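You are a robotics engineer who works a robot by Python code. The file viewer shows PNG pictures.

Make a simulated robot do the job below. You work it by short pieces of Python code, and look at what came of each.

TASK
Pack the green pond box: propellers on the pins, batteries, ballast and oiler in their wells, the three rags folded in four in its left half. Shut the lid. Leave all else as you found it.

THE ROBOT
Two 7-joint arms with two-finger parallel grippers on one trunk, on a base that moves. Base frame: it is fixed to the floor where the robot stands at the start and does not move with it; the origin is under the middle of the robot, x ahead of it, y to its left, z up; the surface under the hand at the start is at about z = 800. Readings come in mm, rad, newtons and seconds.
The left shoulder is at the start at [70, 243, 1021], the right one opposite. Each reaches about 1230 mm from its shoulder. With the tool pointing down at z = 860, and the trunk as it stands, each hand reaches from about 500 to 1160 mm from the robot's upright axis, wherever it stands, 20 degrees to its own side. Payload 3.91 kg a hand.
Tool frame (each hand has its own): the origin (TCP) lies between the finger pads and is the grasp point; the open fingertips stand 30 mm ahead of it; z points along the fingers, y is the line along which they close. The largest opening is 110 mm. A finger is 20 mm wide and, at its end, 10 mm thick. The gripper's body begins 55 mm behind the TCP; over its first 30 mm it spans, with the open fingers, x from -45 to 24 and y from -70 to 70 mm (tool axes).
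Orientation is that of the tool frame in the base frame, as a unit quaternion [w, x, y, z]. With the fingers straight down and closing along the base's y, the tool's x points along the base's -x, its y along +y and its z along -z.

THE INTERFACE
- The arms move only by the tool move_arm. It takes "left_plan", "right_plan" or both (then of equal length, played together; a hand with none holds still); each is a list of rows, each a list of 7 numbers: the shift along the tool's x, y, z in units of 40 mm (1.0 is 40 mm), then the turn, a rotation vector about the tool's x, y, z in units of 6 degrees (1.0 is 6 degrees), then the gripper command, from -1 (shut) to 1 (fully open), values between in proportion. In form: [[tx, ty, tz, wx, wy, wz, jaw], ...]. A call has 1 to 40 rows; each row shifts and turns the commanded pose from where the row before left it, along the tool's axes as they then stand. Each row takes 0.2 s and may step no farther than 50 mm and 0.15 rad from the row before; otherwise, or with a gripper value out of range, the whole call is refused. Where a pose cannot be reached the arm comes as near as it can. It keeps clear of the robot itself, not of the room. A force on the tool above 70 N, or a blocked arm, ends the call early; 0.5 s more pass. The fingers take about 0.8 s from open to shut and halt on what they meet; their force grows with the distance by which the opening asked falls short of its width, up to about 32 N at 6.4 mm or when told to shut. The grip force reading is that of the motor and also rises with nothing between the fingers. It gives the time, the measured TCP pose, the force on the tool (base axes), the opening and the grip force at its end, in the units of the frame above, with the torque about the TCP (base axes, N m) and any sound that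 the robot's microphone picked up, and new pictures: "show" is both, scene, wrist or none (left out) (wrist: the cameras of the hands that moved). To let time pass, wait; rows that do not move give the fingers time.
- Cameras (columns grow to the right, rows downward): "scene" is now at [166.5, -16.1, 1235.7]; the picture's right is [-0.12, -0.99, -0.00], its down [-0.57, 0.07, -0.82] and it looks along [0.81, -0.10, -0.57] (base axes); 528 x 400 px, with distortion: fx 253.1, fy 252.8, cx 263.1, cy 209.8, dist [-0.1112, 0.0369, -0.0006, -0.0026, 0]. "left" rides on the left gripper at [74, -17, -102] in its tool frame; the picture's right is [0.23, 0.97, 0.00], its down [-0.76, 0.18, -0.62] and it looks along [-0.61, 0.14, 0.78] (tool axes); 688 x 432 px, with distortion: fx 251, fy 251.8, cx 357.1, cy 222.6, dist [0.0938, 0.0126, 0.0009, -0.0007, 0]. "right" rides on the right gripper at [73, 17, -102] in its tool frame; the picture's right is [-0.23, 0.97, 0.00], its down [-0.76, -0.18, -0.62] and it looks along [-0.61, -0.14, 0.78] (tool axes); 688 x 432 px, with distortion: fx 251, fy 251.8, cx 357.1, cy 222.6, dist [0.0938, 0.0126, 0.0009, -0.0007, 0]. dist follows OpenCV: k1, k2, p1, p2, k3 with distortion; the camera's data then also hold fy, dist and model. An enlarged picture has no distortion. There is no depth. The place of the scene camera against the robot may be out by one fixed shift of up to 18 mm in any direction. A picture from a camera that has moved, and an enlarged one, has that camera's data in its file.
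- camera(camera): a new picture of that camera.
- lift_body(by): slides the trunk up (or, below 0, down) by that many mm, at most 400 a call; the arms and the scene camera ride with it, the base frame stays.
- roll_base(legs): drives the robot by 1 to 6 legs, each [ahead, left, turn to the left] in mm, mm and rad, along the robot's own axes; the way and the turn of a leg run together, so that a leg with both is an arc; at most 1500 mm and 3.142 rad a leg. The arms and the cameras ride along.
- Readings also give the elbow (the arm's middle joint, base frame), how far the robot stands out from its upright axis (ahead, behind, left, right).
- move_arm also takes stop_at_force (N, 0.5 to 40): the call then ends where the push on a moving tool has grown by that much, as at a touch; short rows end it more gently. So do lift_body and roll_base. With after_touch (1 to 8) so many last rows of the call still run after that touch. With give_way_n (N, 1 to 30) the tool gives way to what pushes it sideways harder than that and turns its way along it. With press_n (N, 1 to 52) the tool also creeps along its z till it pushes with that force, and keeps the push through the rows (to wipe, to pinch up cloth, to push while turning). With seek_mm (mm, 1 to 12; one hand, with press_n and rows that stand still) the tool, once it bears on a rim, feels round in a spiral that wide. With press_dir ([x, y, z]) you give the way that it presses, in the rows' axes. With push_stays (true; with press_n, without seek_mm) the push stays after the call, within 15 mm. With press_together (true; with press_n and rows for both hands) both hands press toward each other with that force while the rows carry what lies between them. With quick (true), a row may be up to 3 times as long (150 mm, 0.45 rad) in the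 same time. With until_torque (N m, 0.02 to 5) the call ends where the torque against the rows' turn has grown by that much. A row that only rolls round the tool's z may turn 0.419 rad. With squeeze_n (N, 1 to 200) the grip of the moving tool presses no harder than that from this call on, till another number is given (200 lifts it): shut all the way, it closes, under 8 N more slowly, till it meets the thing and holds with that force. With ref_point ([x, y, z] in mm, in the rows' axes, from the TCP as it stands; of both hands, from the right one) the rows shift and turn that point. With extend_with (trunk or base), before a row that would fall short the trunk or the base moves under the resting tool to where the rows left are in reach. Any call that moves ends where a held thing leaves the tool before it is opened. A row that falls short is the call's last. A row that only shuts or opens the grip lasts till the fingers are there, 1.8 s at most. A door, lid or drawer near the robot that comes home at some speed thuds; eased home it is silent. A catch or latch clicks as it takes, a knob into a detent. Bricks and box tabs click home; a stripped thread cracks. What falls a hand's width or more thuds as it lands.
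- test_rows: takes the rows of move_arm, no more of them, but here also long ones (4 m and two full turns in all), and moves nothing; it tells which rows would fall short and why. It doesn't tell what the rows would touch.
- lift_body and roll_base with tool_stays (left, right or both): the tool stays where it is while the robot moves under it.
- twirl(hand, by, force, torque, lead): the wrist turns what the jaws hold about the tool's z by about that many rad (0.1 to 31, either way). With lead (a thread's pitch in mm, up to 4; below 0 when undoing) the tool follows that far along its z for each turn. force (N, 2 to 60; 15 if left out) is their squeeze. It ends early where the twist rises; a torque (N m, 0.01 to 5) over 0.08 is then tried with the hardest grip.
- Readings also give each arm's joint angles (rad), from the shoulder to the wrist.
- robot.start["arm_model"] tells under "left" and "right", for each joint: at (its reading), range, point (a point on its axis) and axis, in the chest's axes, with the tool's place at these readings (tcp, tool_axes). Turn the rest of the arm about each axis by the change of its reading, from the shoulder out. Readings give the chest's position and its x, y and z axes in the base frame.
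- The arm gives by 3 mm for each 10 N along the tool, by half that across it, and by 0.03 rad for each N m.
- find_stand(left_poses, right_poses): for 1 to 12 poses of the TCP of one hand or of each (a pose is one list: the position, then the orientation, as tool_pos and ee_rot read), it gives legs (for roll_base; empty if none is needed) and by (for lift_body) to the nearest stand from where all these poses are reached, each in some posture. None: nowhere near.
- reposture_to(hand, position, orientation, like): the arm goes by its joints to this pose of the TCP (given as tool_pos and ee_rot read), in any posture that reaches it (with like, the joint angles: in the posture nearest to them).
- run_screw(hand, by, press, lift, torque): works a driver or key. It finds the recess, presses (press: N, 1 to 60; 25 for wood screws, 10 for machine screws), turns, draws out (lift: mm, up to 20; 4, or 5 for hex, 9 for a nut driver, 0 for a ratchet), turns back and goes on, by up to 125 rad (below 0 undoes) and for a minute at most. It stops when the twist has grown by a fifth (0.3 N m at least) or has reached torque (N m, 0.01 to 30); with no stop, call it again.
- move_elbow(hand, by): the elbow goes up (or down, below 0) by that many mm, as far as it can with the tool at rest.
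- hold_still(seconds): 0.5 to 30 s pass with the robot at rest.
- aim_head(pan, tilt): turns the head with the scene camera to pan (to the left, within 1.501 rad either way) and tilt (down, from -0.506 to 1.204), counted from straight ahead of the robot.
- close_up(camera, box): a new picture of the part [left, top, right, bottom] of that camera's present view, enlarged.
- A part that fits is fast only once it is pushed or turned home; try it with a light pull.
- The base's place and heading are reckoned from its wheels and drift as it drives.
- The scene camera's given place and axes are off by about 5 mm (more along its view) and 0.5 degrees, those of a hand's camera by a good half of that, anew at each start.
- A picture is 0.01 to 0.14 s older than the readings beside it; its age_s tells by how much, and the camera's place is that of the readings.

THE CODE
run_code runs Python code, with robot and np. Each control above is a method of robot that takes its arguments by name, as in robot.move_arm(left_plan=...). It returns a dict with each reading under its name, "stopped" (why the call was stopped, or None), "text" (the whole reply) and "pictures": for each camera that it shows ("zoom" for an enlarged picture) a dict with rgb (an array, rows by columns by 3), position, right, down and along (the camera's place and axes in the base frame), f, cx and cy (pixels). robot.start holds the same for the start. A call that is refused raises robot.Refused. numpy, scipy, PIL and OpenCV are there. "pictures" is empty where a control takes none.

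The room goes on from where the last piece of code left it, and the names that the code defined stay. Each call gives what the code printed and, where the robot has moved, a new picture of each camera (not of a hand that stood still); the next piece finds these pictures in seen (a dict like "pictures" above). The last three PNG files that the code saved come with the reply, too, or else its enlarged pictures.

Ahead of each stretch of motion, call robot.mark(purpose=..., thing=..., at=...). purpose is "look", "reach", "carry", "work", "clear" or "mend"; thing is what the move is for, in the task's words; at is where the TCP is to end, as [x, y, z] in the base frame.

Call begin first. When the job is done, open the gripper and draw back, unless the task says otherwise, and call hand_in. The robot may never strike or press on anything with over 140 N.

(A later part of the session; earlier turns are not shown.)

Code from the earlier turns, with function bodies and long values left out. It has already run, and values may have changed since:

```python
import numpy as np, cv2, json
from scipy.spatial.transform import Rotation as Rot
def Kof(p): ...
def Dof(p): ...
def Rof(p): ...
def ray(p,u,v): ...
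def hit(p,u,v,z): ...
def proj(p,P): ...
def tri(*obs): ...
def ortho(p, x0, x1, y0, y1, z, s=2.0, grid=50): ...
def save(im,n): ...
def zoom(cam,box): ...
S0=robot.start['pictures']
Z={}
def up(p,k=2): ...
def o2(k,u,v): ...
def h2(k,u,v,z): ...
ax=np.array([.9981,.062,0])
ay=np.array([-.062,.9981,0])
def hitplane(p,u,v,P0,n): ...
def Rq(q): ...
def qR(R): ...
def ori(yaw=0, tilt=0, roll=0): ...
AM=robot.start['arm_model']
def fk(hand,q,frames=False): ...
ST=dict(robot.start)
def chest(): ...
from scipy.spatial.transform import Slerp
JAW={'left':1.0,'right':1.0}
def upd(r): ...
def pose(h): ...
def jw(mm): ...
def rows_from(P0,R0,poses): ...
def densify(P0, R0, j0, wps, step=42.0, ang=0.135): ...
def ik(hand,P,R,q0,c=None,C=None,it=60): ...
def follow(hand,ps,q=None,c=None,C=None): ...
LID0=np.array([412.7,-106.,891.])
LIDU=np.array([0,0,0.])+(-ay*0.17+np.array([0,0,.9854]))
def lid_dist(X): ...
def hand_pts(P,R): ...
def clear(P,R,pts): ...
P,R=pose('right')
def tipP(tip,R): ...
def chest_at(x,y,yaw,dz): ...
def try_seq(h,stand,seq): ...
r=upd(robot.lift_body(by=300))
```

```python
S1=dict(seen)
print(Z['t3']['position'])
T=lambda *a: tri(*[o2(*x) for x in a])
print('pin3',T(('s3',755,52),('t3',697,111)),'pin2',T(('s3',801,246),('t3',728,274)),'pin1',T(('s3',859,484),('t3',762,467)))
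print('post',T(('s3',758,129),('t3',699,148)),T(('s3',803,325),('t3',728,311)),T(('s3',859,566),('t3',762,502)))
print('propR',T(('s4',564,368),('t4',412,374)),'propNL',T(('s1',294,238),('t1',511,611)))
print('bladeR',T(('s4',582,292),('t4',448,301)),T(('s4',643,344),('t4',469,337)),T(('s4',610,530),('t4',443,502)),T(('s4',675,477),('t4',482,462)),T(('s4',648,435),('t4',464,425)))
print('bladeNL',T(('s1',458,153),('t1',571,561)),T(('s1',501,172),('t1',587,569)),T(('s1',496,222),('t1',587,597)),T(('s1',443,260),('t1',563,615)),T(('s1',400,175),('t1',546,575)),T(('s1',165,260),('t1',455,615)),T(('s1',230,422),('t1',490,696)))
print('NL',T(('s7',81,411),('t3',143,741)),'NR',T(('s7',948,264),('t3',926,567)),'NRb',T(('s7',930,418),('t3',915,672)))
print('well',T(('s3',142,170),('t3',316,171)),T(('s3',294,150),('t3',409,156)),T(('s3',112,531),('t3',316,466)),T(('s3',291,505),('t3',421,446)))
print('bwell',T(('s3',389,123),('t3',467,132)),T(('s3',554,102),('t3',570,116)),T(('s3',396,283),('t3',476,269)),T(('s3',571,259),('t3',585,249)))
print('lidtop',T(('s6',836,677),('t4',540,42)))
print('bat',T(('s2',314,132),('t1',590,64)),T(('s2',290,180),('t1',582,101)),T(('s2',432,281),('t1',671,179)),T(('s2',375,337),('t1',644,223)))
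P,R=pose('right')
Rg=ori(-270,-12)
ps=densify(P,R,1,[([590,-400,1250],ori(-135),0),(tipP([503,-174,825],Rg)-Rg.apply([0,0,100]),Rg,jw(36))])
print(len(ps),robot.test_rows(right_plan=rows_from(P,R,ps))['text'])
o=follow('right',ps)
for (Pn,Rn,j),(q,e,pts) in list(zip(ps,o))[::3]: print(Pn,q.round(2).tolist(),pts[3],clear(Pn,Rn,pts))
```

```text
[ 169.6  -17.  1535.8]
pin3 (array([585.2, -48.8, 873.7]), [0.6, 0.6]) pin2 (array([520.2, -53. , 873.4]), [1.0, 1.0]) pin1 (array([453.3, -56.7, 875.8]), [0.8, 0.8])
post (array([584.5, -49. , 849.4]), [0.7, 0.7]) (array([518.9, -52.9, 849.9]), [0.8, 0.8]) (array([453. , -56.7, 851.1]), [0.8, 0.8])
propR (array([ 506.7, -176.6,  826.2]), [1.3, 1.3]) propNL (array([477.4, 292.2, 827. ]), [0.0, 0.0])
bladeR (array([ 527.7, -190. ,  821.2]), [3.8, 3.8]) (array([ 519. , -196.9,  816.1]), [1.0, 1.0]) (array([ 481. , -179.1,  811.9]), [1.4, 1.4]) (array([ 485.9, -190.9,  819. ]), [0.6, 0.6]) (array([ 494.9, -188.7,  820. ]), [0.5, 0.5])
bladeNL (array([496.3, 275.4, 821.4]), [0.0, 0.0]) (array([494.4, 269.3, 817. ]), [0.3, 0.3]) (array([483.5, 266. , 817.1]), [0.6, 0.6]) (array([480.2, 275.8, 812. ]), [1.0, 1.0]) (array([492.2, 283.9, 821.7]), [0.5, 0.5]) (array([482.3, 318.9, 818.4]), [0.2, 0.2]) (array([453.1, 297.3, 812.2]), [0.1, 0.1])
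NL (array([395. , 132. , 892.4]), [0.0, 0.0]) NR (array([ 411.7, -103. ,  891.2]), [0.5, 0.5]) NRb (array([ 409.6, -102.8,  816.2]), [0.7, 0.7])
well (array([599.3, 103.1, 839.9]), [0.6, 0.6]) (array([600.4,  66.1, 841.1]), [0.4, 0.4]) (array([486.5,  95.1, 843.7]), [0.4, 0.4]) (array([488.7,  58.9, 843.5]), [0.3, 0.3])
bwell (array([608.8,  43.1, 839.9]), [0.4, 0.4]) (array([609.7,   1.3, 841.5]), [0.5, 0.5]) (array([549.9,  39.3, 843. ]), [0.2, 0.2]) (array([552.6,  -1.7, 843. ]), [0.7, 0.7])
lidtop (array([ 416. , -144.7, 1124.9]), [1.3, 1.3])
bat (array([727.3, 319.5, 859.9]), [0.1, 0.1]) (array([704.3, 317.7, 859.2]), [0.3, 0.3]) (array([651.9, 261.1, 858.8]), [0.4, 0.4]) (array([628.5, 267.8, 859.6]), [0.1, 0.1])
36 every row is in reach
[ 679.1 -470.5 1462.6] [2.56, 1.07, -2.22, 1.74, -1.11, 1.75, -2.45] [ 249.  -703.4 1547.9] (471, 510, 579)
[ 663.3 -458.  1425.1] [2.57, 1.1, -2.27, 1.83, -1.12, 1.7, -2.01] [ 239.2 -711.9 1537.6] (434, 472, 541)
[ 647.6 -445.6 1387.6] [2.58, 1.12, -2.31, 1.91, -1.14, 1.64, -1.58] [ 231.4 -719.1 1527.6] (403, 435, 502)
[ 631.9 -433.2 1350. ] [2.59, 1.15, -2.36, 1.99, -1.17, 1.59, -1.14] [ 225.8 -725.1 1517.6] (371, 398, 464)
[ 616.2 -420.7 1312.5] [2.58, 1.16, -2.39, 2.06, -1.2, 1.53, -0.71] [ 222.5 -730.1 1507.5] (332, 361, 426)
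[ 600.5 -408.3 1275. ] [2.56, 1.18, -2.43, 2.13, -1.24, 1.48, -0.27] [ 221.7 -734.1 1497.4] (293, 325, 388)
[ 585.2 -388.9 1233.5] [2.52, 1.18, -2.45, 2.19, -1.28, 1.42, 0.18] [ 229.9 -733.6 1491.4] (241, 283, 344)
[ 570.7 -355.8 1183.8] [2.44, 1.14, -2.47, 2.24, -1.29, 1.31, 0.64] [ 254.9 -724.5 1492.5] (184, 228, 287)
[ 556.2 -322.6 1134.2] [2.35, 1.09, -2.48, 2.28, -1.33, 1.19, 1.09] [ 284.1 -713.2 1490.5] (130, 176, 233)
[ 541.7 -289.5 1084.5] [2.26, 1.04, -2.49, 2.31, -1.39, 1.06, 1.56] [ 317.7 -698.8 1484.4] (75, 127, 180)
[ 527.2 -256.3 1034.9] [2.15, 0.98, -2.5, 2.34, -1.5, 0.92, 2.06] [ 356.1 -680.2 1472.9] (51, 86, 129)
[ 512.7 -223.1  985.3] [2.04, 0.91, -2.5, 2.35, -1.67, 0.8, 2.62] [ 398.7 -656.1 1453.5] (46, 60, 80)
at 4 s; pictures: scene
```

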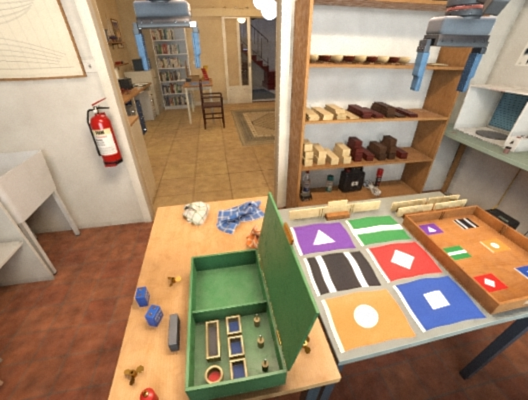

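```python
def path(P0,R0,j0,wps,step=44.,ang=0.135,blend=40.,ease=True,n=None):
    # smooth path through waypoints (P,R,jaw); corners rounded
    Ps=[np.array(P0,float)];Rs=[R0];Js=[j0]
    for w in wps:
        Ps.append(np.array(w[0],float) if w[0] is not None else Ps[-1]);Rs.append(w[1] if len(w)>1 and w[1] is not None else Rs[-1]);Js.append(w[2] if len(w)>2 and w[2] is not None else Js[-1])
    m=len(Ps)-1;N=200
    us=np.linspace(0,m,m*N+1);PP=np.array([np.interp(us,range(m+1),np.array(Ps)[:,k]) for k in range(3)]).T
    for i in range(1,m):
        l0=np.linalg.norm(Ps[i]-Ps[i-1]);l1=np.linalg.norm(Ps[i+1]-Ps[i])
        if min(l0,l1)<1e-6 or blend<=0: continue
        a=min(.45,blend/l0);b=min(.45,blend/l1);ia=int(round((i-a)*N));ib=int(round((i+b)*N))
        A,B,Cc=PP[ia].copy(),Ps[i],PP[ib].copy()
        t=np.r_[np.linspace(0,.5,i*N-ia+1)[:-1],np.linspace(.5,1,ib-i*N+1)][:,None];PP[ia:ib+1]=(1-t)**2*A+2*t*(1-t)*B+t*t*Cc
    RR=Slerp(range(m+1),Rot.concatenate(Rs))(us);JJ=np.interp(us,range(m+1),Js)
    ds=np.maximum(np.maximum(np.linalg.norm(np.diff(PP,axis=0),axis=1)/step,(RR[:-1].inv()*RR[1:]).magnitude()/ang),np.abs(np.diff(JJ))/0.5)+1e-9
    s=np.r_[0,np.cumsum(ds)];Ltot=s[-1]
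    if n is None: n=max(1,int(np.ceil(Ltot+(1.0 if ease and Ltot>1 else 0)-1e-6)))
    w=np.ones(n)
    if ease and n>2: w[0]=w[-1]=.5
    ss=np.cumsum(w)/w.sum()*Ltot;uu=np.clip(np.interp(ss,s,us),0,m)
    Rn=Slerp(range(m+1),Rot.concatenate(Rs))(uu)
    return [(np.array([np.interp(u,us,PP[:,k]) for k in range(3)]),Rn[i],float(np.interp(u,us,JJ))) for i,u in enumerate(uu)]
def brief(r,hands=('left','right')):
    s='t=%.1f stop=%s'%(r.get('clock',-1),r.get('stopped'))
    for h in hands:
        if h+'_tool_pos' in r: s+='\n %s P=%s open=%s grip=%s F=%s q=%s elbow=%s'%(h,r[h+'_tool_pos'],r[h+'_opening'],r[h+'_grasp_force'],r[h+'_ft_force'],r[h+'_joint angles'],r[h+'_elbow'])
    known=('clock','left_','right_','trunk travel','robot x','stands out','chest','head pan')
    ex=[l for l in r['text'].split('\n') if not l.startswith(known)]
    print(s,*ex)
def run(pl,**kw):
    # pl: dict hand-> list of poses
    n=max(len(v) for v in pl.values());rows={}
    for h,v in pl.items():
        v=list(v)+[v[-1]]*(n-len(v));rows[h]=rows_from(*pose(h),v);JAW[h]=v[-1][2]
    k=int(np.ceil(n/40));sz=int(np.ceil(n/k))
    for i in range(0,n,sz):
        r=upd(robot.move_arm(**{h+'_plan':rows[h][i:i+sz] for h in rows},**kw))
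        if r['stopped']: break
    brief(r,list(pl));return r
def plan(h,wps,**kw): return path(*pose(h),JAW[h],wps,**kw)
def test(pl):
    n=max(len(v) for v in pl.values());out=[]
    rows={h:rows_from(*pose(h),list(v)+[v[-1]]*(n-len(v))) for h,v in pl.items()}
    if n>40:
        k=int(np.ceil(n/40));idx=sorted(set(list(range(k-1,n,k))+[n-1]))
        rows={h:rows_from(*pose(h),[(list(v)+[v[-1]]*(n-len(v)))[i] for i in idx]) for h,v in pl.items()}
    t=robot.test_rows(**{h+'_plan':rows[h] for h in rows})['text'];print(n,'rows:',t);return t.startswith('every row')
def go(h,wps,step=44.,blend=40.,chk=True,**kw):
    ps=plan(h,wps,step=step,blend=blend)
    if chk and not test({h:ps}): raise RuntimeError('short')
    return run({h:ps},**kw)
Rg=ori(-270,-9)
Ppre=tipP([506,-177,825],Rg)-Rg.apply([0,0,75])
robot.mark(purpose='reach',thing='propeller',at=Ppre.tolist())
r=go('right',[([580,-390,1230],ori(-140),0),(Ppre-Rg.apply([0,0,50])+[0,-15,0],ori(-262,-9),jw(36)),(Ppre,Rg,jw(36))])
print(Ppre,(Rg.inv()*pose('right')[1]).as_rotvec(degrees=True))
```

```text
37 rows: every row is in reach
t=12.8 stop=None
 right P=[505.9, -192.0, 929.7] open=36.7 grip=0.0 F=[-0.1, -0.2, 0.2] q=[1.58, 0.984, -2.077, 2.353, -1.92, 1.068, 2.997] elbow=[397.0, -675.0, 1307.0] right joints allow a turn about the tool's z of: [0.0, -6.109]
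[ 506.  -193.4  928.7] [0.  0.1 0. ]
at 13 s; pictures: scene, right
```

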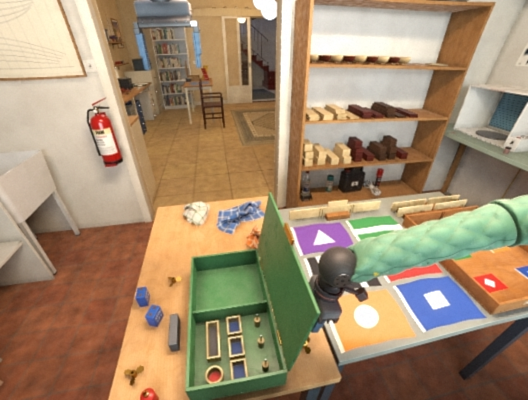

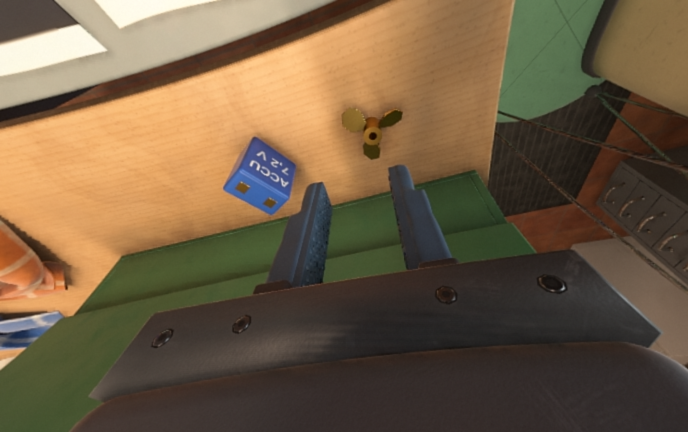

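```python
Z['p1']=zoom('right',[315,90,430,200]); Z['b1']=zoom('right',[200,125,335,225]); Z['w1']=zoom('right',[330,100,540,260])
save(up(Z['p1']),'a.png');save(up(Z['b1']),'b.png');save(up(Z['w1']),'c.png')
P,R=pose('right')
for k in ('p1','w1'): print([ (2*proj(Z[k],P+R.apply(v))[0]).round().tolist() for v in ([10,18.35,30],[-10,18.35,30],[10,-18.35,30],[-10,-18.35,30])])
print(2*proj(Z['p1'],[506.7,-176.6,826.2]))
```

```text
[[786.0, 541.0], [829.0, 781.0], [286.0, 649.0], [365.0, 873.0]]
[[432.0, 316.0], [460.0, 480.0], [91.0, 389.0], [145.0, 542.0]]
[[553.9 351.4]]
at 13 s; pictures: a.png, b.png, c.png
```

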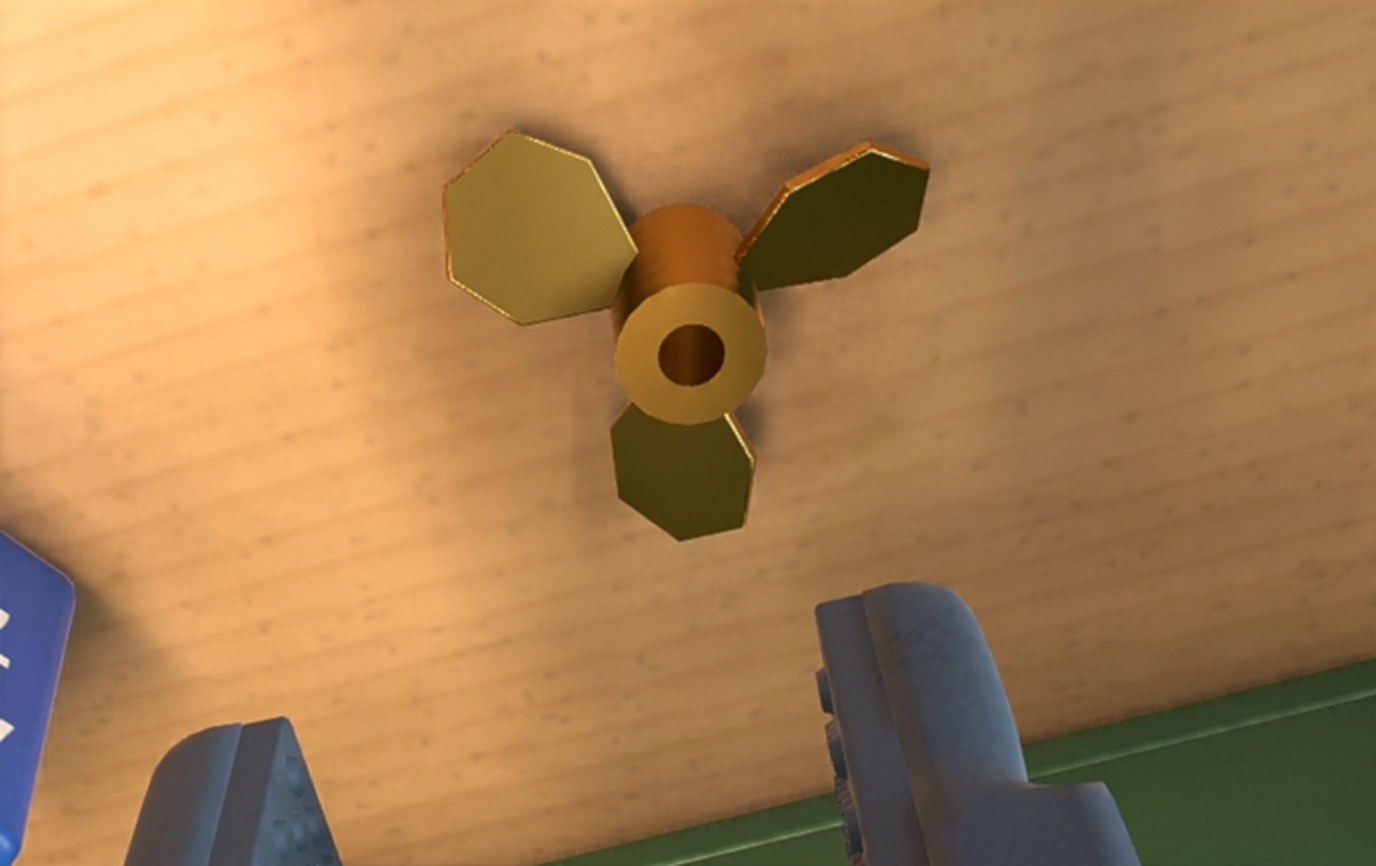

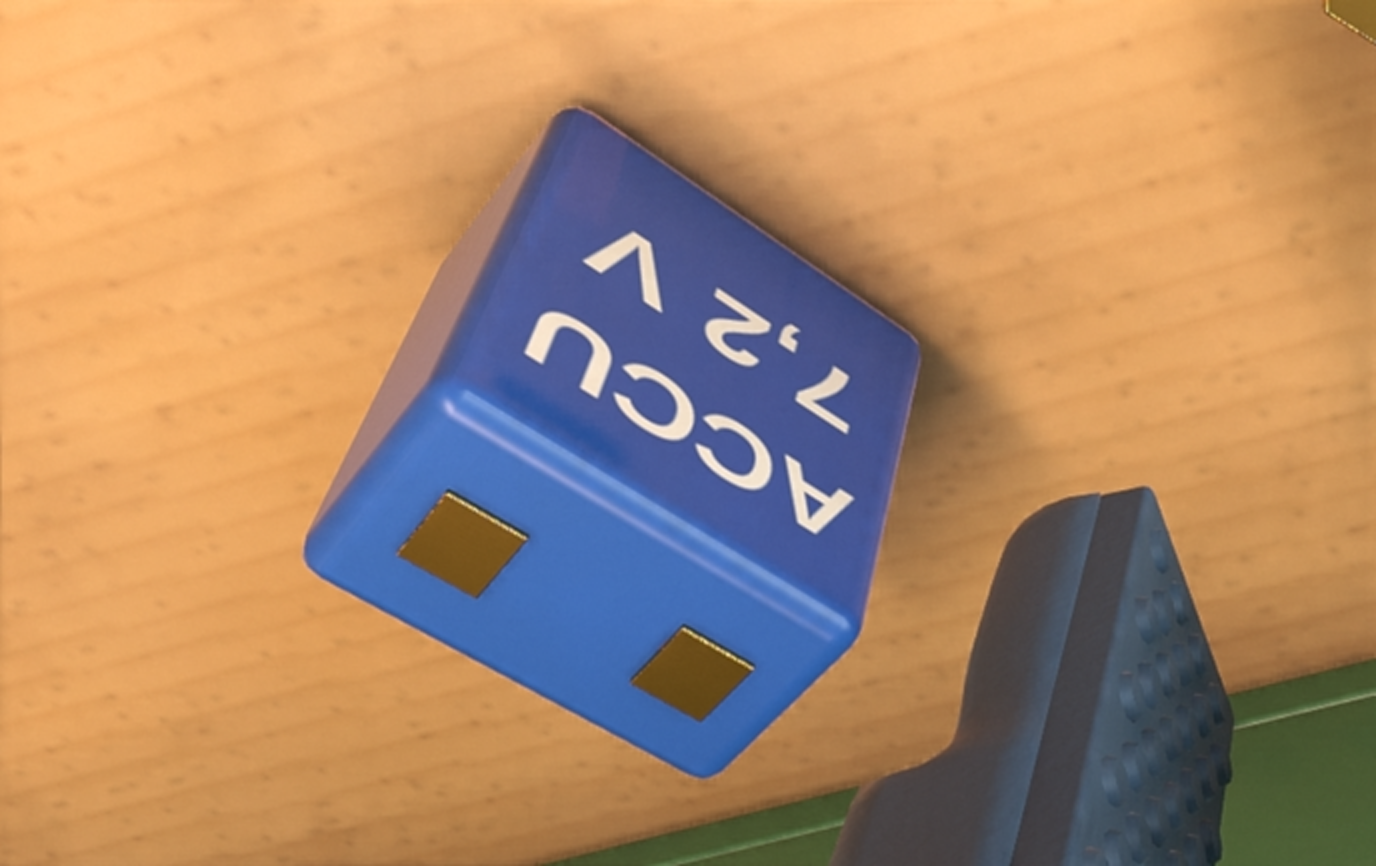

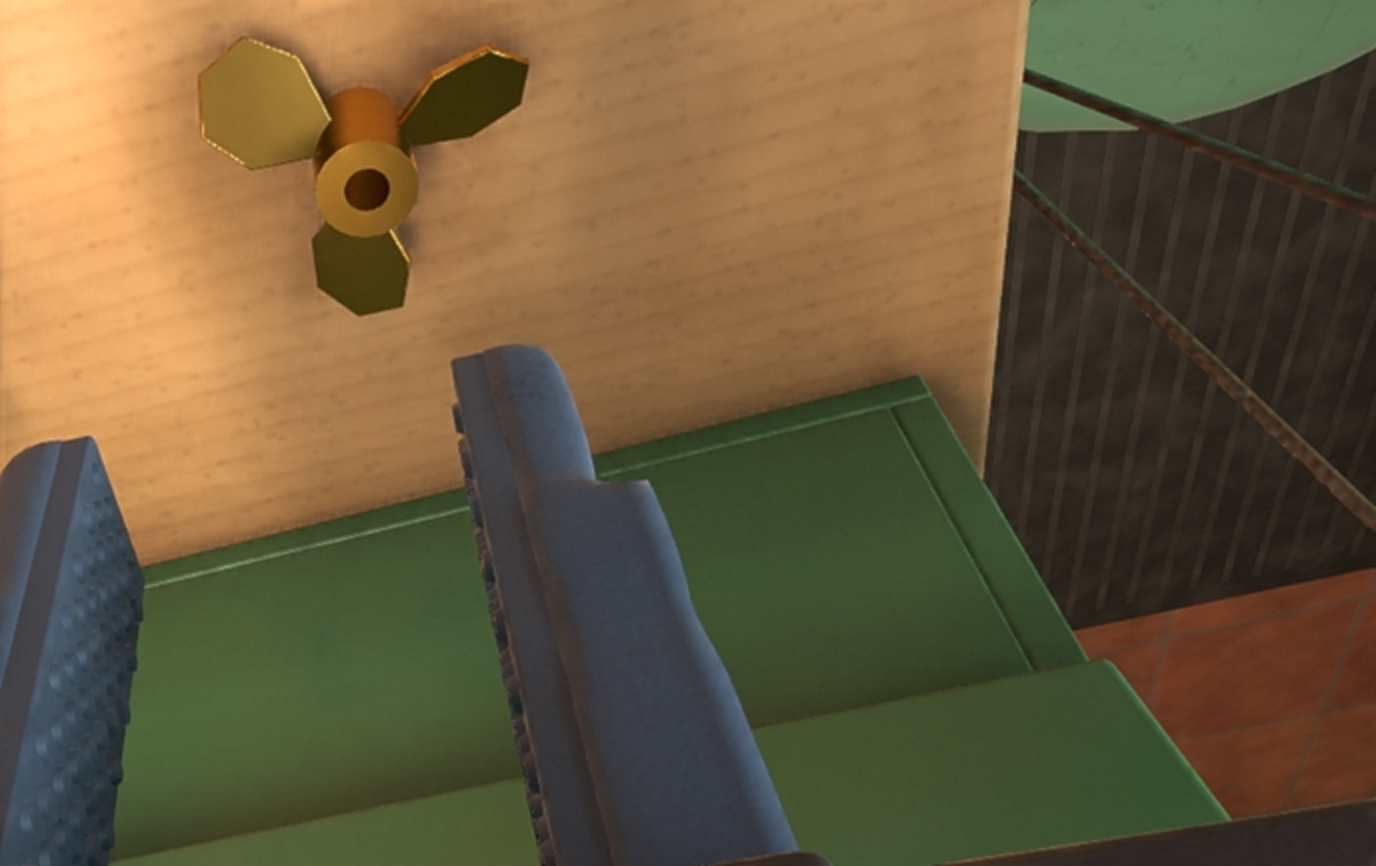

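```python
from scipy.optimize import least_squares
CAL={'scene':np.zeros(9),'left':np.zeros(6),'right':np.zeros(6)}
def tag(p,cam,st=None):
    st=ST if st is None else st
    p['cam']=cam;p['head']=st['robot x, y, heading'][2]
    p['raw']={k:np.array(p[k],float) for k in('position','right','down','along')} if 'raw' not in p else p['raw']
    p['hands']={h:(np.array(st[h+'_tool_pos'],float),Rq(st[h+'_ee_rot']),st[h+'_opening']) for h in('left','right')}
    return p
def corrected(p,cal=None):
    cal=CAL if cal is None else cal;c=cal[p['cam']];w=p['raw'];R=np.array([w['right'],w['down'],w['along']]).T
    pos=w['position']+R@c[:3]
    if p['cam']=='scene': pos=pos+Rot.from_euler('z',p['head']).apply(c[6:9])
    R2=R@Rot.from_rotvec(np.radians(c[3:6])).as_matrix()
    return pos,R2
def fix(p):
    pos,R2=corrected(p);p['position']=pos;p['right'],p['down'],p['along']=R2.T;return p
for k,p in Z.items():
    cam={'s':'scene','t':'scene','g':'scene','l':'left','r':'right','p':'right','b':'right','w':'right'}[k[0]]
    tag(p,cam,robot.start if k[0] in 'sglr' else ST)
for c,p in S0.items(): tag(p,c,robot.start)
OBS={'A':[('l3',591,100),('r1',907,445),('s5',650,436)],'B':[('l3',713,546),('r1',943,724),('s5',504,246)],
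'C':[('l3',503,246),('r1',833,571),('s5',703,342)],'g2':[('l3',916,463),('r1',1188,611),('s5',321,291)],'g3':[('l3',927,638),('r1',1171,741),('s5',289,203)],
'FL':[('l1',155,481),('s5',148,526)],'FR':[('l2',731,129),('s5',914,457)],'propF':[('l1',512,307),('s2',697,85)],'bat':[('l1',1143,46),('s2',314,132),('t1',590,64)],
'propR':[('s4',564,368),('t4',412,374),('p1',691,355)],'NRb':[('s7',930,418),('t3',915,672),('w1',917,376)],'lidb':[('w1',1106,660),('s7',970,258),('t4',252,698)],
'pin3':[('s3',755,52),('t3',697,111)],'pin2':[('s3',801,246),('t3',728,274)],'pin1':[('s3',859,484),('t3',762,467)],'propN':[('s1',294,238),('t1',511,611)],'NL':[('s7',81,411),('t3',143,741)],'NR':[('s7',948,264),('t3',926,567)]}
FING=[('p1','right',1,-1,288,718),('p1','right',1,1,816,604),('w1','right',-1,-1,142,573),('r1','right',1,1,137,241),('r1','right',-1,1,135,402),
('l3','left',1,-1,369,40),('l3','left',-1,-1,370,228),('l4','left',1,1,665,351),('l4','left',-1,1,633,402),
('g2','right',1,-1,535,698),('g2','right',-1,-1,483,690),('g1','left',1,1,372,611),('g1','left',-1,1,386,607)]
def pj(p,cal,X):
    pos,R=corrected(p,cal);q=(X-pos)@R;return np.array([q[0]/q[2],q[1]/q[2]]),q[2]
def nrm(p,u,v): return np.array([((u+.5)/2-.5-p['cx'])/p['f'],((v+.5)/2-.5-p['cy'])/p['f']])
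PT={};FG=np.array([9.,1.,30.])
def bundle(verbose=True):
    global FG
    names=list(OBS);X0=np.array([tri(*[o2(*o) for o in OBS[n]])[0] for n in names])
    def res(x,show=False):
        cal={'scene':x[:9],'left':x[9:15],'right':x[15:21]};fg=x[21:24];X=x[24:].reshape(-1,3);r=[]
        r+=list(x[:9]/[3,3,5,.5,.5,.5,9,9,9]);r+=list(x[9:15]/[2,2,3,.3,.3,.3]);r+=list(x[15:21]/[2,2,3,.3,.3,.3]);r+=list((fg-[9.5,.7,30])/[1,1,.7])
        for n,Xi in zip(names,X):
            ee=[]
            for k,u,v in OBS[n]:
                p=Z[k];a,d=pj(p,cal,Xi);e=(a-nrm(p,u,v))*d;sg=np.hypot(.6,1.5*d/p['f']);r+=list(e/sg);ee.append(round(float(np.linalg.norm(e)),1))
            if show: print(n,Xi,ee)
        for k,h,sx,sy,u,v in FING:
            p=Z[k];P,R,op=p['hands'][h];a,d=pj(p,cal,P+R.apply([sx*fg[0],sy*(op/2+fg[1]),fg[2]]));e=(a-nrm(p,u,v))*d
            r+=list(e/(1.2 if p['cam']=='scene' else .35))
            if show: print(k,h,sx,sy,e)
        return np.array(r)
    s=least_squares(res,np.r_[CAL['scene'],CAL['left'],CAL['right'],FG,X0.ravel()],loss='soft_l1');x=s.x
    CAL.update(scene=x[:9],left=x[9:15],right=x[15:21]);FG=x[21:24]
    for n,Xi in zip(names,x[24:].reshape(-1,3)): PT[n]=Xi
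    if verbose: res(x,True)
    print({k:v.round(2).tolist() for k,v in CAL.items()},FG)
    for p in Z.values(): fix(p)
bundle()
```

```text
A [1023.    19.5  800.5] [0.5, 0.3, 0.6]
B [1199.2   84.6  815.4] [0.5, 0.6, 1.2]
C [1077.2   -4.   816.3] [0.2, 0.2, 0.2]
g2 [1132.5  156.7  824.5] [0.1, 0.4, 0.5]
g3 [1214.  178.  834.] [0.5, 0.4, 0.6]
FL [821.5 166.3 879. ] [0.0, 0.0]
FR [836.9 -72.2 879.2] [0.2, 0.4]
propF [780.6 239.2 817.9] [0.0, 0.0]
bat [715.8 326.6 852.6] [0.1, 0.2, 0.4]
propR [ 493.6 -172.7  818.7] [0.3, 0.6, 0.1]
NRb [ 399.2 -100.5  801.8] [0.5, 0.5, 0.1]
lidb [ 399.9 -107.3  881.4] [0.1, 0.2, 0.2]
pin3 [573.2 -45.  865.1] [0.0, 0.1]
pin2 [508.1 -49.4 864. ] [0.2, 0.4]
pin1 [441.1 -53.5 865.6] [0.1, 0.1]
propN [464.3 298.4 817.8] [0.0, 0.1]
NL [382.3 136.7 881.3] [0.1, 0.2]
NR [ 399.1 -100.4  881.1] [0.3, 0.4]
p1 right 1 -1 [-0.1 -0.2]
p1 right 1 1 [ 0.1 -0.1]
w1 right -1 -1 [0.1 0.5]
r1 right 1 1 [-0.1  0.3]
r1 right -1 1 [-0.1 -1. ]
l3 left 1 -1 [-0.1  0.1]
l3 left -1 -1 [ 0.1 -0.1]
l4 left 1 1 [-0.4 -0.4]
l4 left -1 1 [0.6 0.8]
g2 right 1 -1 [-0.3  0.2]
g2 right -1 -1 [ 0.4 -0. ]
g1 left 1 1 [-0.5  0. ]
g1 left -1 1 [ 0.3 -0.4]
{'scene': [0.13, 1.09, -0.94, 0.26, -0.37, 0.09, -15.69, -0.18, -7.65], 'left': [4.26, 1.03, -0.94, -0.11, 0.15, 0.1], 'right': [-1.13, -4.39, 2.86, 0.02, 0.07, 0.02]} [ 9.3  0.7 29.8]
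at 13 s; pictures: none, as the robot has not moved
```

```python
BL=[[(636,252),(590,162),(511,133),(446,189),(450,280),(523,324),(612,305)],[(760,289),(847,274),(917,229),(929,168),(869,150),(787,193),(740,259)],[None,(611,429),(619,497),(681,541),(745,526),(754,459),None]]
p=Z['p1'];C0=PT['propR']
BLADE=[]
for i in range(7):
    obs=[]
    def f(x):
        r=[]
        for b in range(3):
            if BL[b][i] is None: continue
            X=np.r_[C0[:2],0]+Rot.from_euler('z',-120*b,degrees=True).apply(x)
            r+=list(2*proj(p,X)[0]+.5-BL[b][i])
        return r
    s=least_squares(f,np.r_[(h2('p1',*BL[0][i],810)-C0)[:2],810]);BLADE.append(s.x)
    print(i,s.x,'r',round(np.hypot(*s.x[:2]),1),'ang',round(np.degrees(np.arctan2(s.x[1],s.x[0]))),np.round(s.fun).tolist())
z=C0[2];print('hub',np.linalg.norm(h2('p1',616,355,z)-h2('p1',767,352,z)),'hole',np.linalg.norm(h2('p1',659,355,z)-h2('p1',724,355,z)))
print('hub bottom', [h2('p1',685,204,zz)-C0 for zz in (799,801,803)])
print('pin', np.linalg.norm(h2('s3',845,540,850)-h2('s3',873,540,850)))
for zz in (849,851,853): print('bat3',zz,h2('b1',463,545,zz),h2('b1',693,674,zz),[h2('b1',*uv,zz-1) for uv in ((302,556),(708,782),(862,630),(448,385))])
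print([h2('b1',*uv,801) for uv in ((572,102),(922,345))])
```

```text
0 [  3.9  -7.2 808.2] r 8.2 ang -61 [-1.0, -1.0, -1.0, 1.0]
1 [  6.8 -16.4 805.4] r 17.8 ang -68 [-2.0, -1.0, -2.0, 1.0, -0.0, -0.0]
2 [ 13.8 -21.5 806. ] r 25.6 ang -57 [-1.0, -1.0, -1.0, 1.0, 0.0, 0.0]
3 [ 21.5 -18.9 809.4] r 28.6 ang -41 [-1.0, 0.0, -1.0, 1.0, -1.0, -0.0]
4 [ 23.  -11.1 813.2] r 25.5 ang -26 [0.0, 1.0, 0.0, -1.0, -2.0, 0.0]
5 [ 16.8  -4.7 813.5] r 17.4 ang -16 [0.0, 1.0, 0.0, -1.0, -2.0, -0.0]
6 [  7.5  -3.3 810.7] r 8.2 ang -24 [-2.0, -1.0, -1.0, 1.0]
hub 15.777241631630734 hole 6.803422660954393
hub bottom [array([ -2.1,  -6.6, -19.7]), array([ -2.1,  -7.5, -17.7]), array([ -2.1,  -8.5, -15.7])]
pin 5.576563990325923
bat3 849 [ 605. -170.  849.] [ 591.9 -149.4  849. ] [array([ 621., -172.,  848.]), array([ 598.2, -134. ,  848. ]), array([ 573.7, -149.8,  848. ]), array([ 597.2, -186.1,  848. ])]
bat3 851 [ 603.6 -171.4  851. ] [ 590.7 -151.   851. ] [array([ 619.4, -173.3,  850. ]), array([ 596.9, -135.8,  850. ]), array([ 572.7, -151.3,  850. ]), array([ 595.9, -187.2,  850. ])]
bat3 853 [ 602.2 -172.7  853. ] [ 589.5 -152.6  853. ] [array([ 617.9, -174.6,  852. ]), array([ 595.6, -137.5,  852. ]), array([ 571.7, -152.9,  852. ]), array([ 594.6, -188.3,  852. ])]
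[array([ 596.2, -187.6,  801. ]), array([ 573.1, -151.1,  801. ])]
at 13 s; pictures: none, as the robot has not moved
```

```python
def zoom(cam,box): return fix(tag(robot.close_up(camera=cam,box=[float(b) for b in box])['pictures']['zoom'],cam))
def snap(cam): return fix(tag(robot.camera(camera=cam)['pictures'][cam],cam))
def look(cam,X,w=115,name=None,key=None):
    p=snap(cam);u,v=proj(p,X)[0];H,W=p['rgb'].shape[:2];hh=w*H/W
    u=np.clip(u,w/2,W-w/2);v=np.clip(v,hh/2,H-hh/2)
    z=zoom(cam,[u-w/2,v-hh/2,u+w/2,v+hh/2])
    if key: Z[key]=z
    if name: save(up(z),name)
    return z
def draw(z,pts,name,col=(255,0,255)):
    im=up(z).copy()
    for u,v in 2*proj(z,pts)+.5: cv2.drawMarker(im,(int(round(u)),int(round(v))),col,cv2.MARKER_CROSS,12,1)
    save(im,name)
Rg=ori(-257,-9);xh=Rg.apply([1,0,0]);xh[2]=0;xh/=np.linalg.norm(xh)
tip=np.r_[PT['propR'][:2],813.5]-4*xh;Pg=tipP(tip,Rg)
robot.mark(purpose='reach',thing='propeller',at=Pg.tolist())
r=go('right',[(Pg+[0,0,30],Rg,jw(28)),(Pg,Rg,jw(28))],step=22,blend=12)
print(Pg)
z=look('right',PT['propR'],140,key='p2');draw(z,[PT['propR']],'a.png')
print(tri(o2('p1',691,355),o2('p2',*(2*proj(z,PT['propR'])[0]+.5))))
```

```text
6 rows: every row is in reach
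t=14.6 stop=None
 right P=[493.9, -172.8, 843.0] open=27.7 grip=0.1 F=[0.1, 0.1, 0.3] q=[1.386, 0.916, -2.047, 2.265, -2.042, 1.04, 2.806] elbow=[416.0, -652.0, 1240.0] right joints allow a turn about the tool's z of: [0.175, -5.934]
[ 493.7 -173.4  843.1]
(array([ 493.6, -172.5,  818.5]), [0.0, 0.0])
at 15 s; pictures: scene, right, a.png
```

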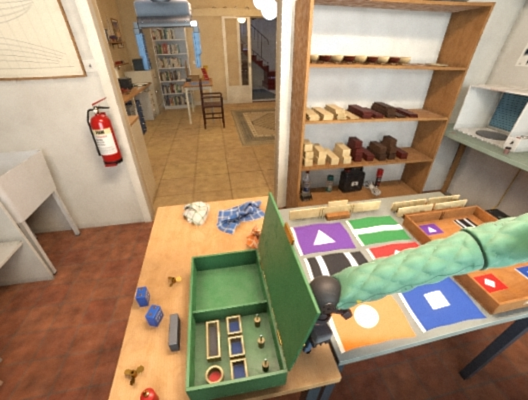

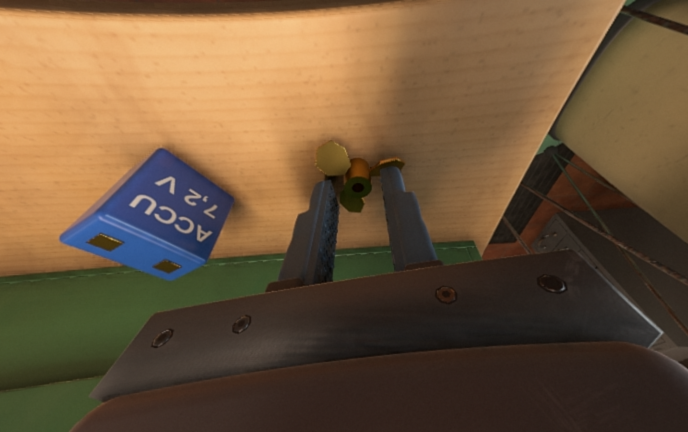

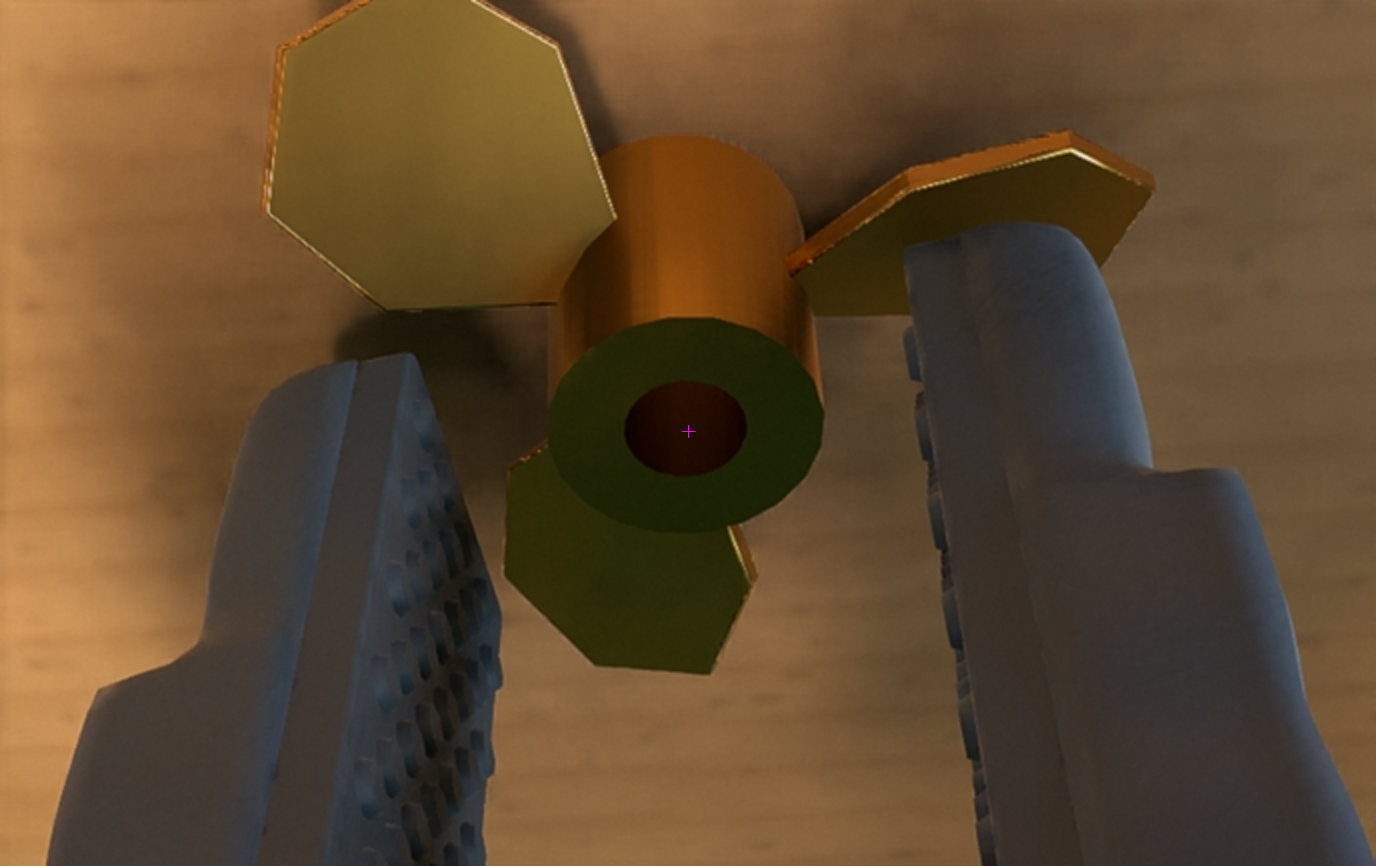

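```python
def grip(h,j,n=1,**kw):
    JAW[h]=j;r=upd(robot.move_arm(**{h+'_plan':[[0,0,0,0,0,0,j]]*n},**kw));brief(r,[h]);return r
r=grip('right',-1,2,squeeze_n=25)
z=look('right',PT['propR'],140,key='p3');draw(z,[PT['propR']],'a.png')
```

```text
t=15.8 stop=None
 right P=[493.7, -173.9, 843.7] open=14.0 grip=22.7 F=[0.0, 0.0, 0.5] q=[1.388, 0.92, -2.046, 2.265, -2.039, 1.037, 2.801] elbow=[415.0, -653.0, 1241.0] right joints allow a turn about the tool's z of: [0.175, -5.934]
at 16 s; pictures: scene, right, a.png
```

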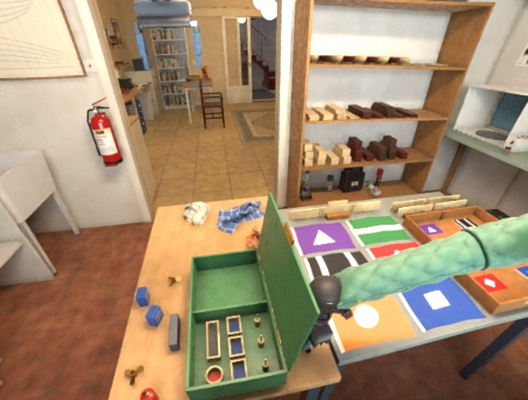

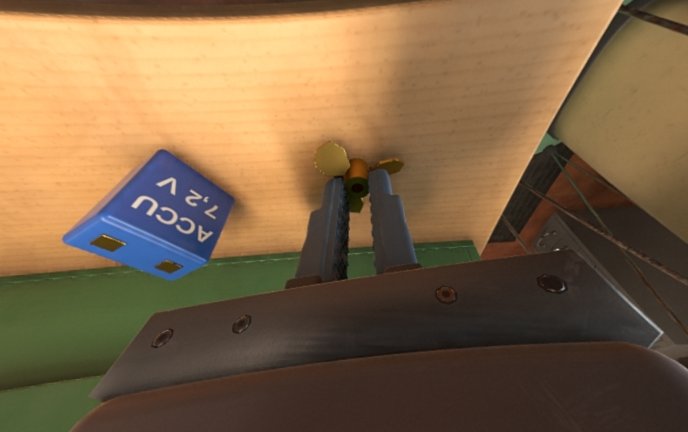

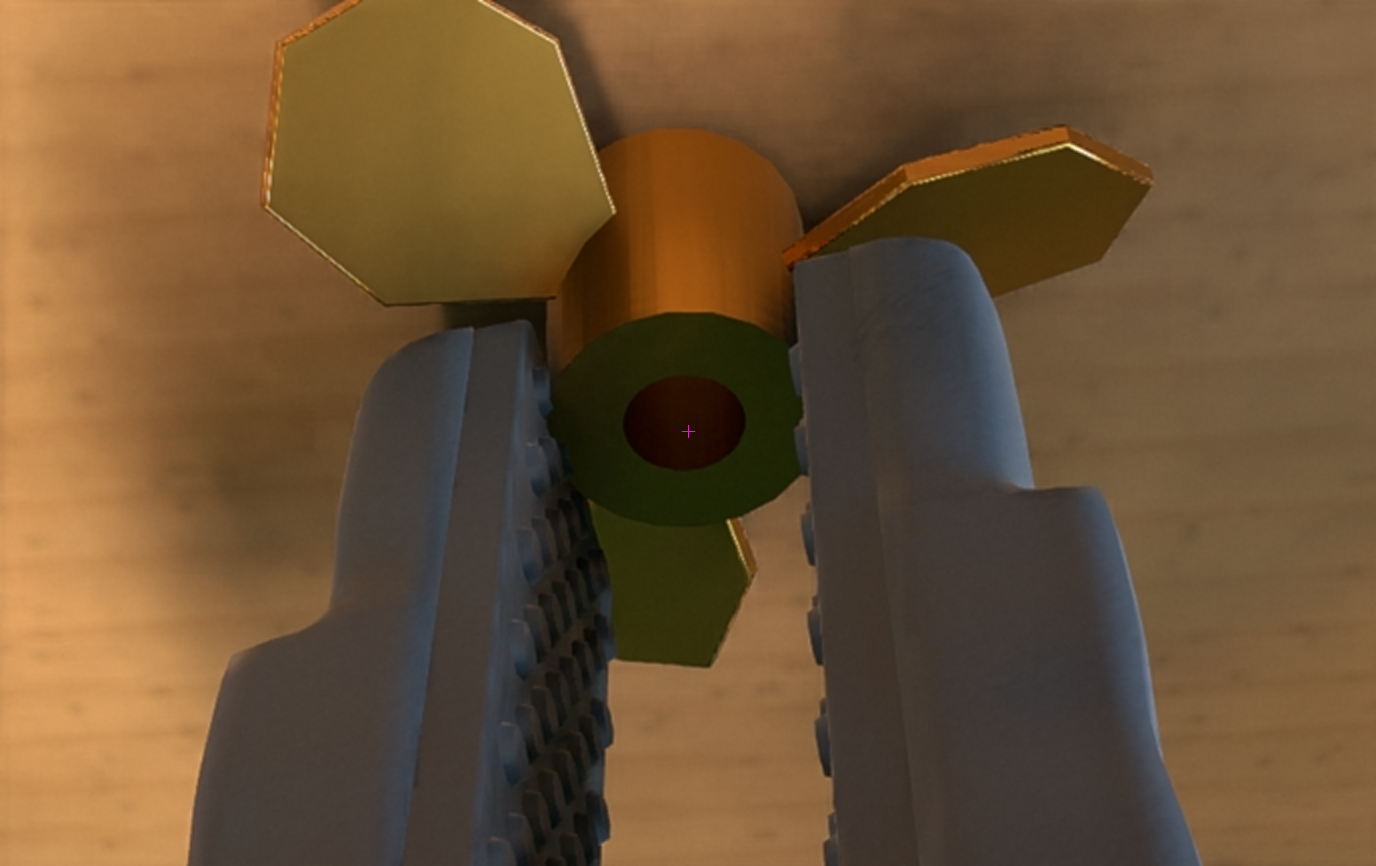

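```python
LID0=np.array([400.,-104.,881.])
P,R=pose('right');hub=h2('p3',684,423,818.6);HUBt=R.inv().apply(hub-P);HUBax=R.inv().apply([0,0,-1]);print(hub,HUBt)
Rp=ori(-86,-9)
wps=[(P+[0,-8,60],R,-1),([500,-240,1020],ori(-235,-9)),([500,-250,1190],ori(-160,-9)),([470,-120,1215],ori(-105,-9)),([445,0,1190],Rp)]
ps=plan('right',wps);test({'right':ps});o=follow('right',ps)
for (Pn,Rn,j),(q,e,pts) in list(zip(ps,o))[::2]: print(Pn,q.round(2).tolist(),pts[3],clear(Pn,Rn,pts))
Pend=np.array([441,-53.5,841+18])-Rp.apply(HUBt)
ps2=path(ps[-1][0],Rp,-1,[(Pend+[0,0,40],Rp),(Pend,Rp)]);o2_=follow('right',ps2,o[-1][0])
for (Pn,Rn,j),(q,e,pts) in list(zip(ps2,o2_)): print(Pn,q.round(2).tolist(),pts[3],clear(Pn,Rn,pts))
```

```text
[ 493.8 -173.3  818.6] [ 3.4 -0.2 24.9]
26 rows: every row is in reach
[ 493.7 -176.7  864.6] [1.42, 0.93, -2.04, 2.27, -1.99, 1.04, 2.78] [ 414.6 -657.  1252.2] (20, 30, 30)
[ 495.8 -201.2  942.3] [1.56, 1.01, -2.03, 2.34, -1.83, 1.11, 2.57] [ 386.6 -683.7 1303.1] (23, 40, 44)
[ 499.5 -235.6 1019.2] [1.7, 1.11, -2.01, 2.38, -1.63, 1.21, 2.21] [ 345.1 -710.3 1343.2] (32, 63, 105)
[ 500.  -241.8 1052.9] [1.76, 1.11, -1.98, 2.38, -1.54, 1.28, 1.93] [ 340.3 -712.1 1358.5] (25, 74, 128)
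[ 500.  -243.9 1086.6] [1.81, 1.11, -1.96, 2.38, -1.46, 1.36, 1.67] [ 340.4 -710.7 1373.2] (39, 88, 151)
[ 500.  -245.9 1120.2] [1.85, 1.1, -1.92, 2.38, -1.4, 1.43, 1.42] [ 341.2 -708.5 1387.5] (70, 107, 176)
[ 500.  -247.8 1153.8] [1.9, 1.09, -1.89, 2.38, -1.34, 1.5, 1.17] [ 342.  -705.9 1401.3] (94, 131, 203)
[ 498.  -240.9 1180.4] [1.93, 1.07, -1.85, 2.38, -1.31, 1.56, 0.95] [ 351.2 -697.9 1414.5] (115, 147, 222)
[ 492.4 -217.2 1196.1] [1.93, 1.0, -1.82, 2.4, -1.29, 1.58, 0.76] [ 375.9 -678.9 1428.2] (128, 149, 228)
[ 484.4 -182.3 1203. ] [1.93, 0.92, -1.79, 2.41, -1.29, 1.59, 0.6] [ 410.5 -649.2 1440.9] (137, 146, 228)
[ 476.3 -147.2 1209.4] [1.93, 0.83, -1.76, 2.42, -1.29, 1.59, 0.44] [ 443.3 -616.  1452.2] (142, 150, 234)
[ 466.2 -101.5 1210.1] [1.91, 0.72, -1.73, 2.42, -1.3, 1.58, 0.3] [ 482.5 -568.9 1461.4] (151, 158, 241)
[ 449.2  -20.3 1194.2] [1.88, 0.51, -1.71, 2.38, -1.34, 1.54, 0.24] [ 541.2 -475.6 1464.5] (159, 180, 240)
[ 444.7   -3.8 1170.9] [1.85, 0.47, -1.73, 2.38, -1.39, 1.52, 0.23] [ 555.3 -452.9 1452.2] (152, 174, 222)
[ 444.2  -11.4 1132.8] [1.8, 0.47, -1.78, 2.39, -1.47, 1.5, 0.24] [ 559.6 -456.2 1428.6] (120, 142, 187)
[ 443.6  -19.  1094.7] [1.76, 0.48, -1.84, 2.4, -1.55, 1.48, 0.25] [ 562.9 -459.5 1404.3] (93, 114, 151)
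[ 443.1  -26.6 1056.6] [1.71, 0.48, -1.89, 2.4, -1.64, 1.46, 0.26] [ 564.9 -462.7 1379.6] (75, 91, 116)
[ 442.5  -34.2 1018.5] [1.66, 0.49, -1.95, 2.39, -1.72, 1.43, 0.26] [ 565.8 -465.8 1354.8] (62, 75, 80)
[442.  -41.8 980.3] [1.62, 0.49, -2.0, 2.38, -1.8, 1.41, 0.26] [ 565.4 -468.9 1330. ] (48, 61, 44)
[441.4 -49.  942.2] [1.57, 0.5, -2.05, 2.35, -1.88, 1.39, 0.26] [ 564.  -471.4 1305.4] (34, 48, 10)
[441.2 -53.  903.5] [1.52, 0.49, -2.09, 2.32, -1.95, 1.36, 0.26] [ 563.2 -469.9 1280.3] (24, 37, -24)
[441.2 -53.  884.1] [1.5, 0.49, -2.11, 2.3, -1.98, 1.35, 0.26] [ 563.2 -467.  1267.5] (20, 34, -40)
at 16 s; pictures: scene
```

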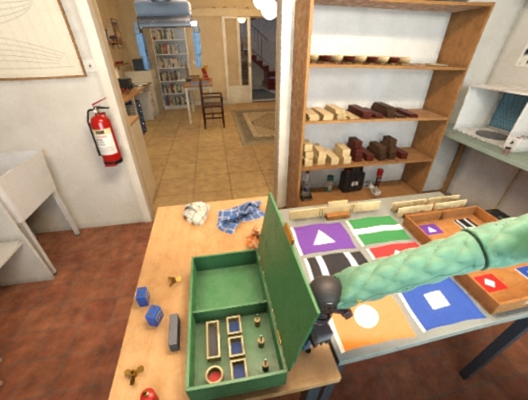

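```python
def swivel(hand,P,R,q,dz,c=None,C=None,n=40):
    if c is None: c,C=chest()
    q,e,pts=ik(hand,P,R,q,c,C);z0=pts[3][2];lo,hi=np.array(AM[hand]['range']).T
    for k in range(200):
        p,T,pp,axs=fk(hand,q,True);J=np.vstack([np.cross(axs,p-pp).T/500.,axs.T]);nv=np.linalg.svd(J)[2][-1]
        dzq=sum(np.cross(axs[i],pp[3]-pp[i])[2]*nv[i] for i in range(3))
        qn=q+nv*np.sign(dzq*dz)*0.02
        if (qn<lo).any() or (qn>hi).any() or abs(dzq)<20: break
        q,e,pts=ik(hand,P,R,qn,c,C)
        if abs(pts[3][2]-z0)>=abs(dz): break
    return q,e,pts
c,C=chest()
for tz in (0,-150,150):
  for dz in (0.1,100,150,200,250,300):
    q,e,pts=swivel('right',Pend,Rp,o2_[-1][0],dz,c+[0,0,tz],C);print(tz,dz,q.round(2).tolist(),pts[3],clear(Pend,Rp,pts))
```

```text
0 0.1 [1.51, 0.48, -2.12, 2.3, -1.98, 1.34, 0.27] [ 564.9 -464.5 1272.2] (20, 34, -39)
0 100 [1.71, 0.34, -2.33, 2.3, -1.92, 1.11, 0.37] [ 590.9 -395.3 1370.4] (20, 34, -9)
0 150 [1.81, 0.24, -2.43, 2.3, -1.9, 0.97, 0.42] [ 595.9 -348.  1419. ] (20, 34, 8)
0 200 [1.91, 0.12, -2.53, 2.3, -1.88, 0.81, 0.49] [ 592.9 -283.5 1470.8] (20, 34, 26)
0 250 [1.93, 0.08, -2.56, 2.3, -1.88, 0.76, 0.51] [ 589.9 -262.2 1485.1] (20, 34, 31)
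0 300 [1.93, 0.08, -2.56, 2.3, -1.88, 0.76, 0.51] [ 589.9 -262.2 1485.1] (20, 34, 31)
-150 0.1 [1.71, 0.53, -1.96, 2.42, -1.7, 1.43, 0.24] [ 554.4 -486.  1224.3] (20, 34, -48)
-150 100 [1.91, 0.43, -2.16, 2.42, -1.64, 1.2, 0.26] [ 554.5 -440.7 1322.9] (20, 34, -25)
-150 150 [2.02, 0.37, -2.25, 2.42, -1.61, 1.08, 0.27] [ 548.6 -407.9 1373. ] (20, 34, -10)
-150 200 [2.11, 0.29, -2.34, 2.42, -1.57, 0.95, 0.28] [ 538.3 -368.8 1420.2] (20, 34, 5)
-150 250 [2.21, 0.18, -2.43, 2.42, -1.53, 0.8, 0.27] [ 519.8 -314.6 1470.9] (20, 34, 21)
-150 300 [2.33, 0.03, -2.53, 2.42, -1.45, 0.6, 0.25] [ 488.  -238.2 1521.3] (20, 34, 40)
150 0.1 [1.32, 0.42, -2.23, 2.1, -2.17, 1.23, 0.26] [ 557.  -438.  1326.2] (20, 34, -24)
150 100 [1.54, 0.22, -2.49, 2.1, -2.1, 0.97, 0.45] [ 604.9 -336.4 1425.4] (20, 34, 11)
150 150 [1.59, 0.14, -2.56, 2.1, -2.09, 0.88, 0.51] [ 612.1 -297.5 1453.2] (20, 34, 21)
150 200 [1.59, 0.14, -2.56, 2.1, -2.09, 0.88, 0.51] [ 612.1 -297.5 1453.2] (20, 34, 21)
150 250 [1.59, 0.14, -2.56, 2.1, -2.09, 0.88, 0.51] [ 612.1 -297.5 1453.2] (20, 34, 21)
150 300 [1.59, 0.14, -2.56, 2.1, -2.09, 0.88, 0.51] [ 612.1 -297.5 1453.2] (20, 34, 21)
at 16 s; pictures: none, as the robot has not moved
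```

```python
def arm(h):
    c,C=chest();p,T,pts,axs=fk(h,ST[h+'_joint angles'],True);pts=pts@C.T+c;P,R=pose(h);return pts+(P-(C@p+c))
robot.mark(purpose='carry',thing='propeller',at=Pend.tolist())
P,R=pose('right')
r=go('right',[(P+[0,-8,60],R,-1),([500,-245,1000],ori(-240,-9)),([500,-255,1180],ori(-165,-9)),([470,-130,1205],ori(-110,-9)),([445,-15,1170],Rp),([442,-35,1030],Rp)],blend=60)
print(clear(*pose('right'),arm('right')))
z=look('right',pose('right')[0]+pose('right')[1].apply(HUBt),140,key='p4');draw(z,[pose('right')[0]+pose('right')[1].apply(HUBt)],'a.png')
```

```text
28 rows: every row is in reach
t=21.9 stop=None
 right P=[441.2, -33.3, 1029.2] open=14.0 grip=23.5 F=[-0.1, 0.1, -0.4] q=[1.658, 0.494, -1.904, 2.416, -1.707, 1.477, 0.288] elbow=[561.9, -468.0, 1351.0] right joints allow a turn about the tool's z of: [2.793, -3.142]
(65, 78, 87)
at 22 s; pictures: scene, right, a.png
```

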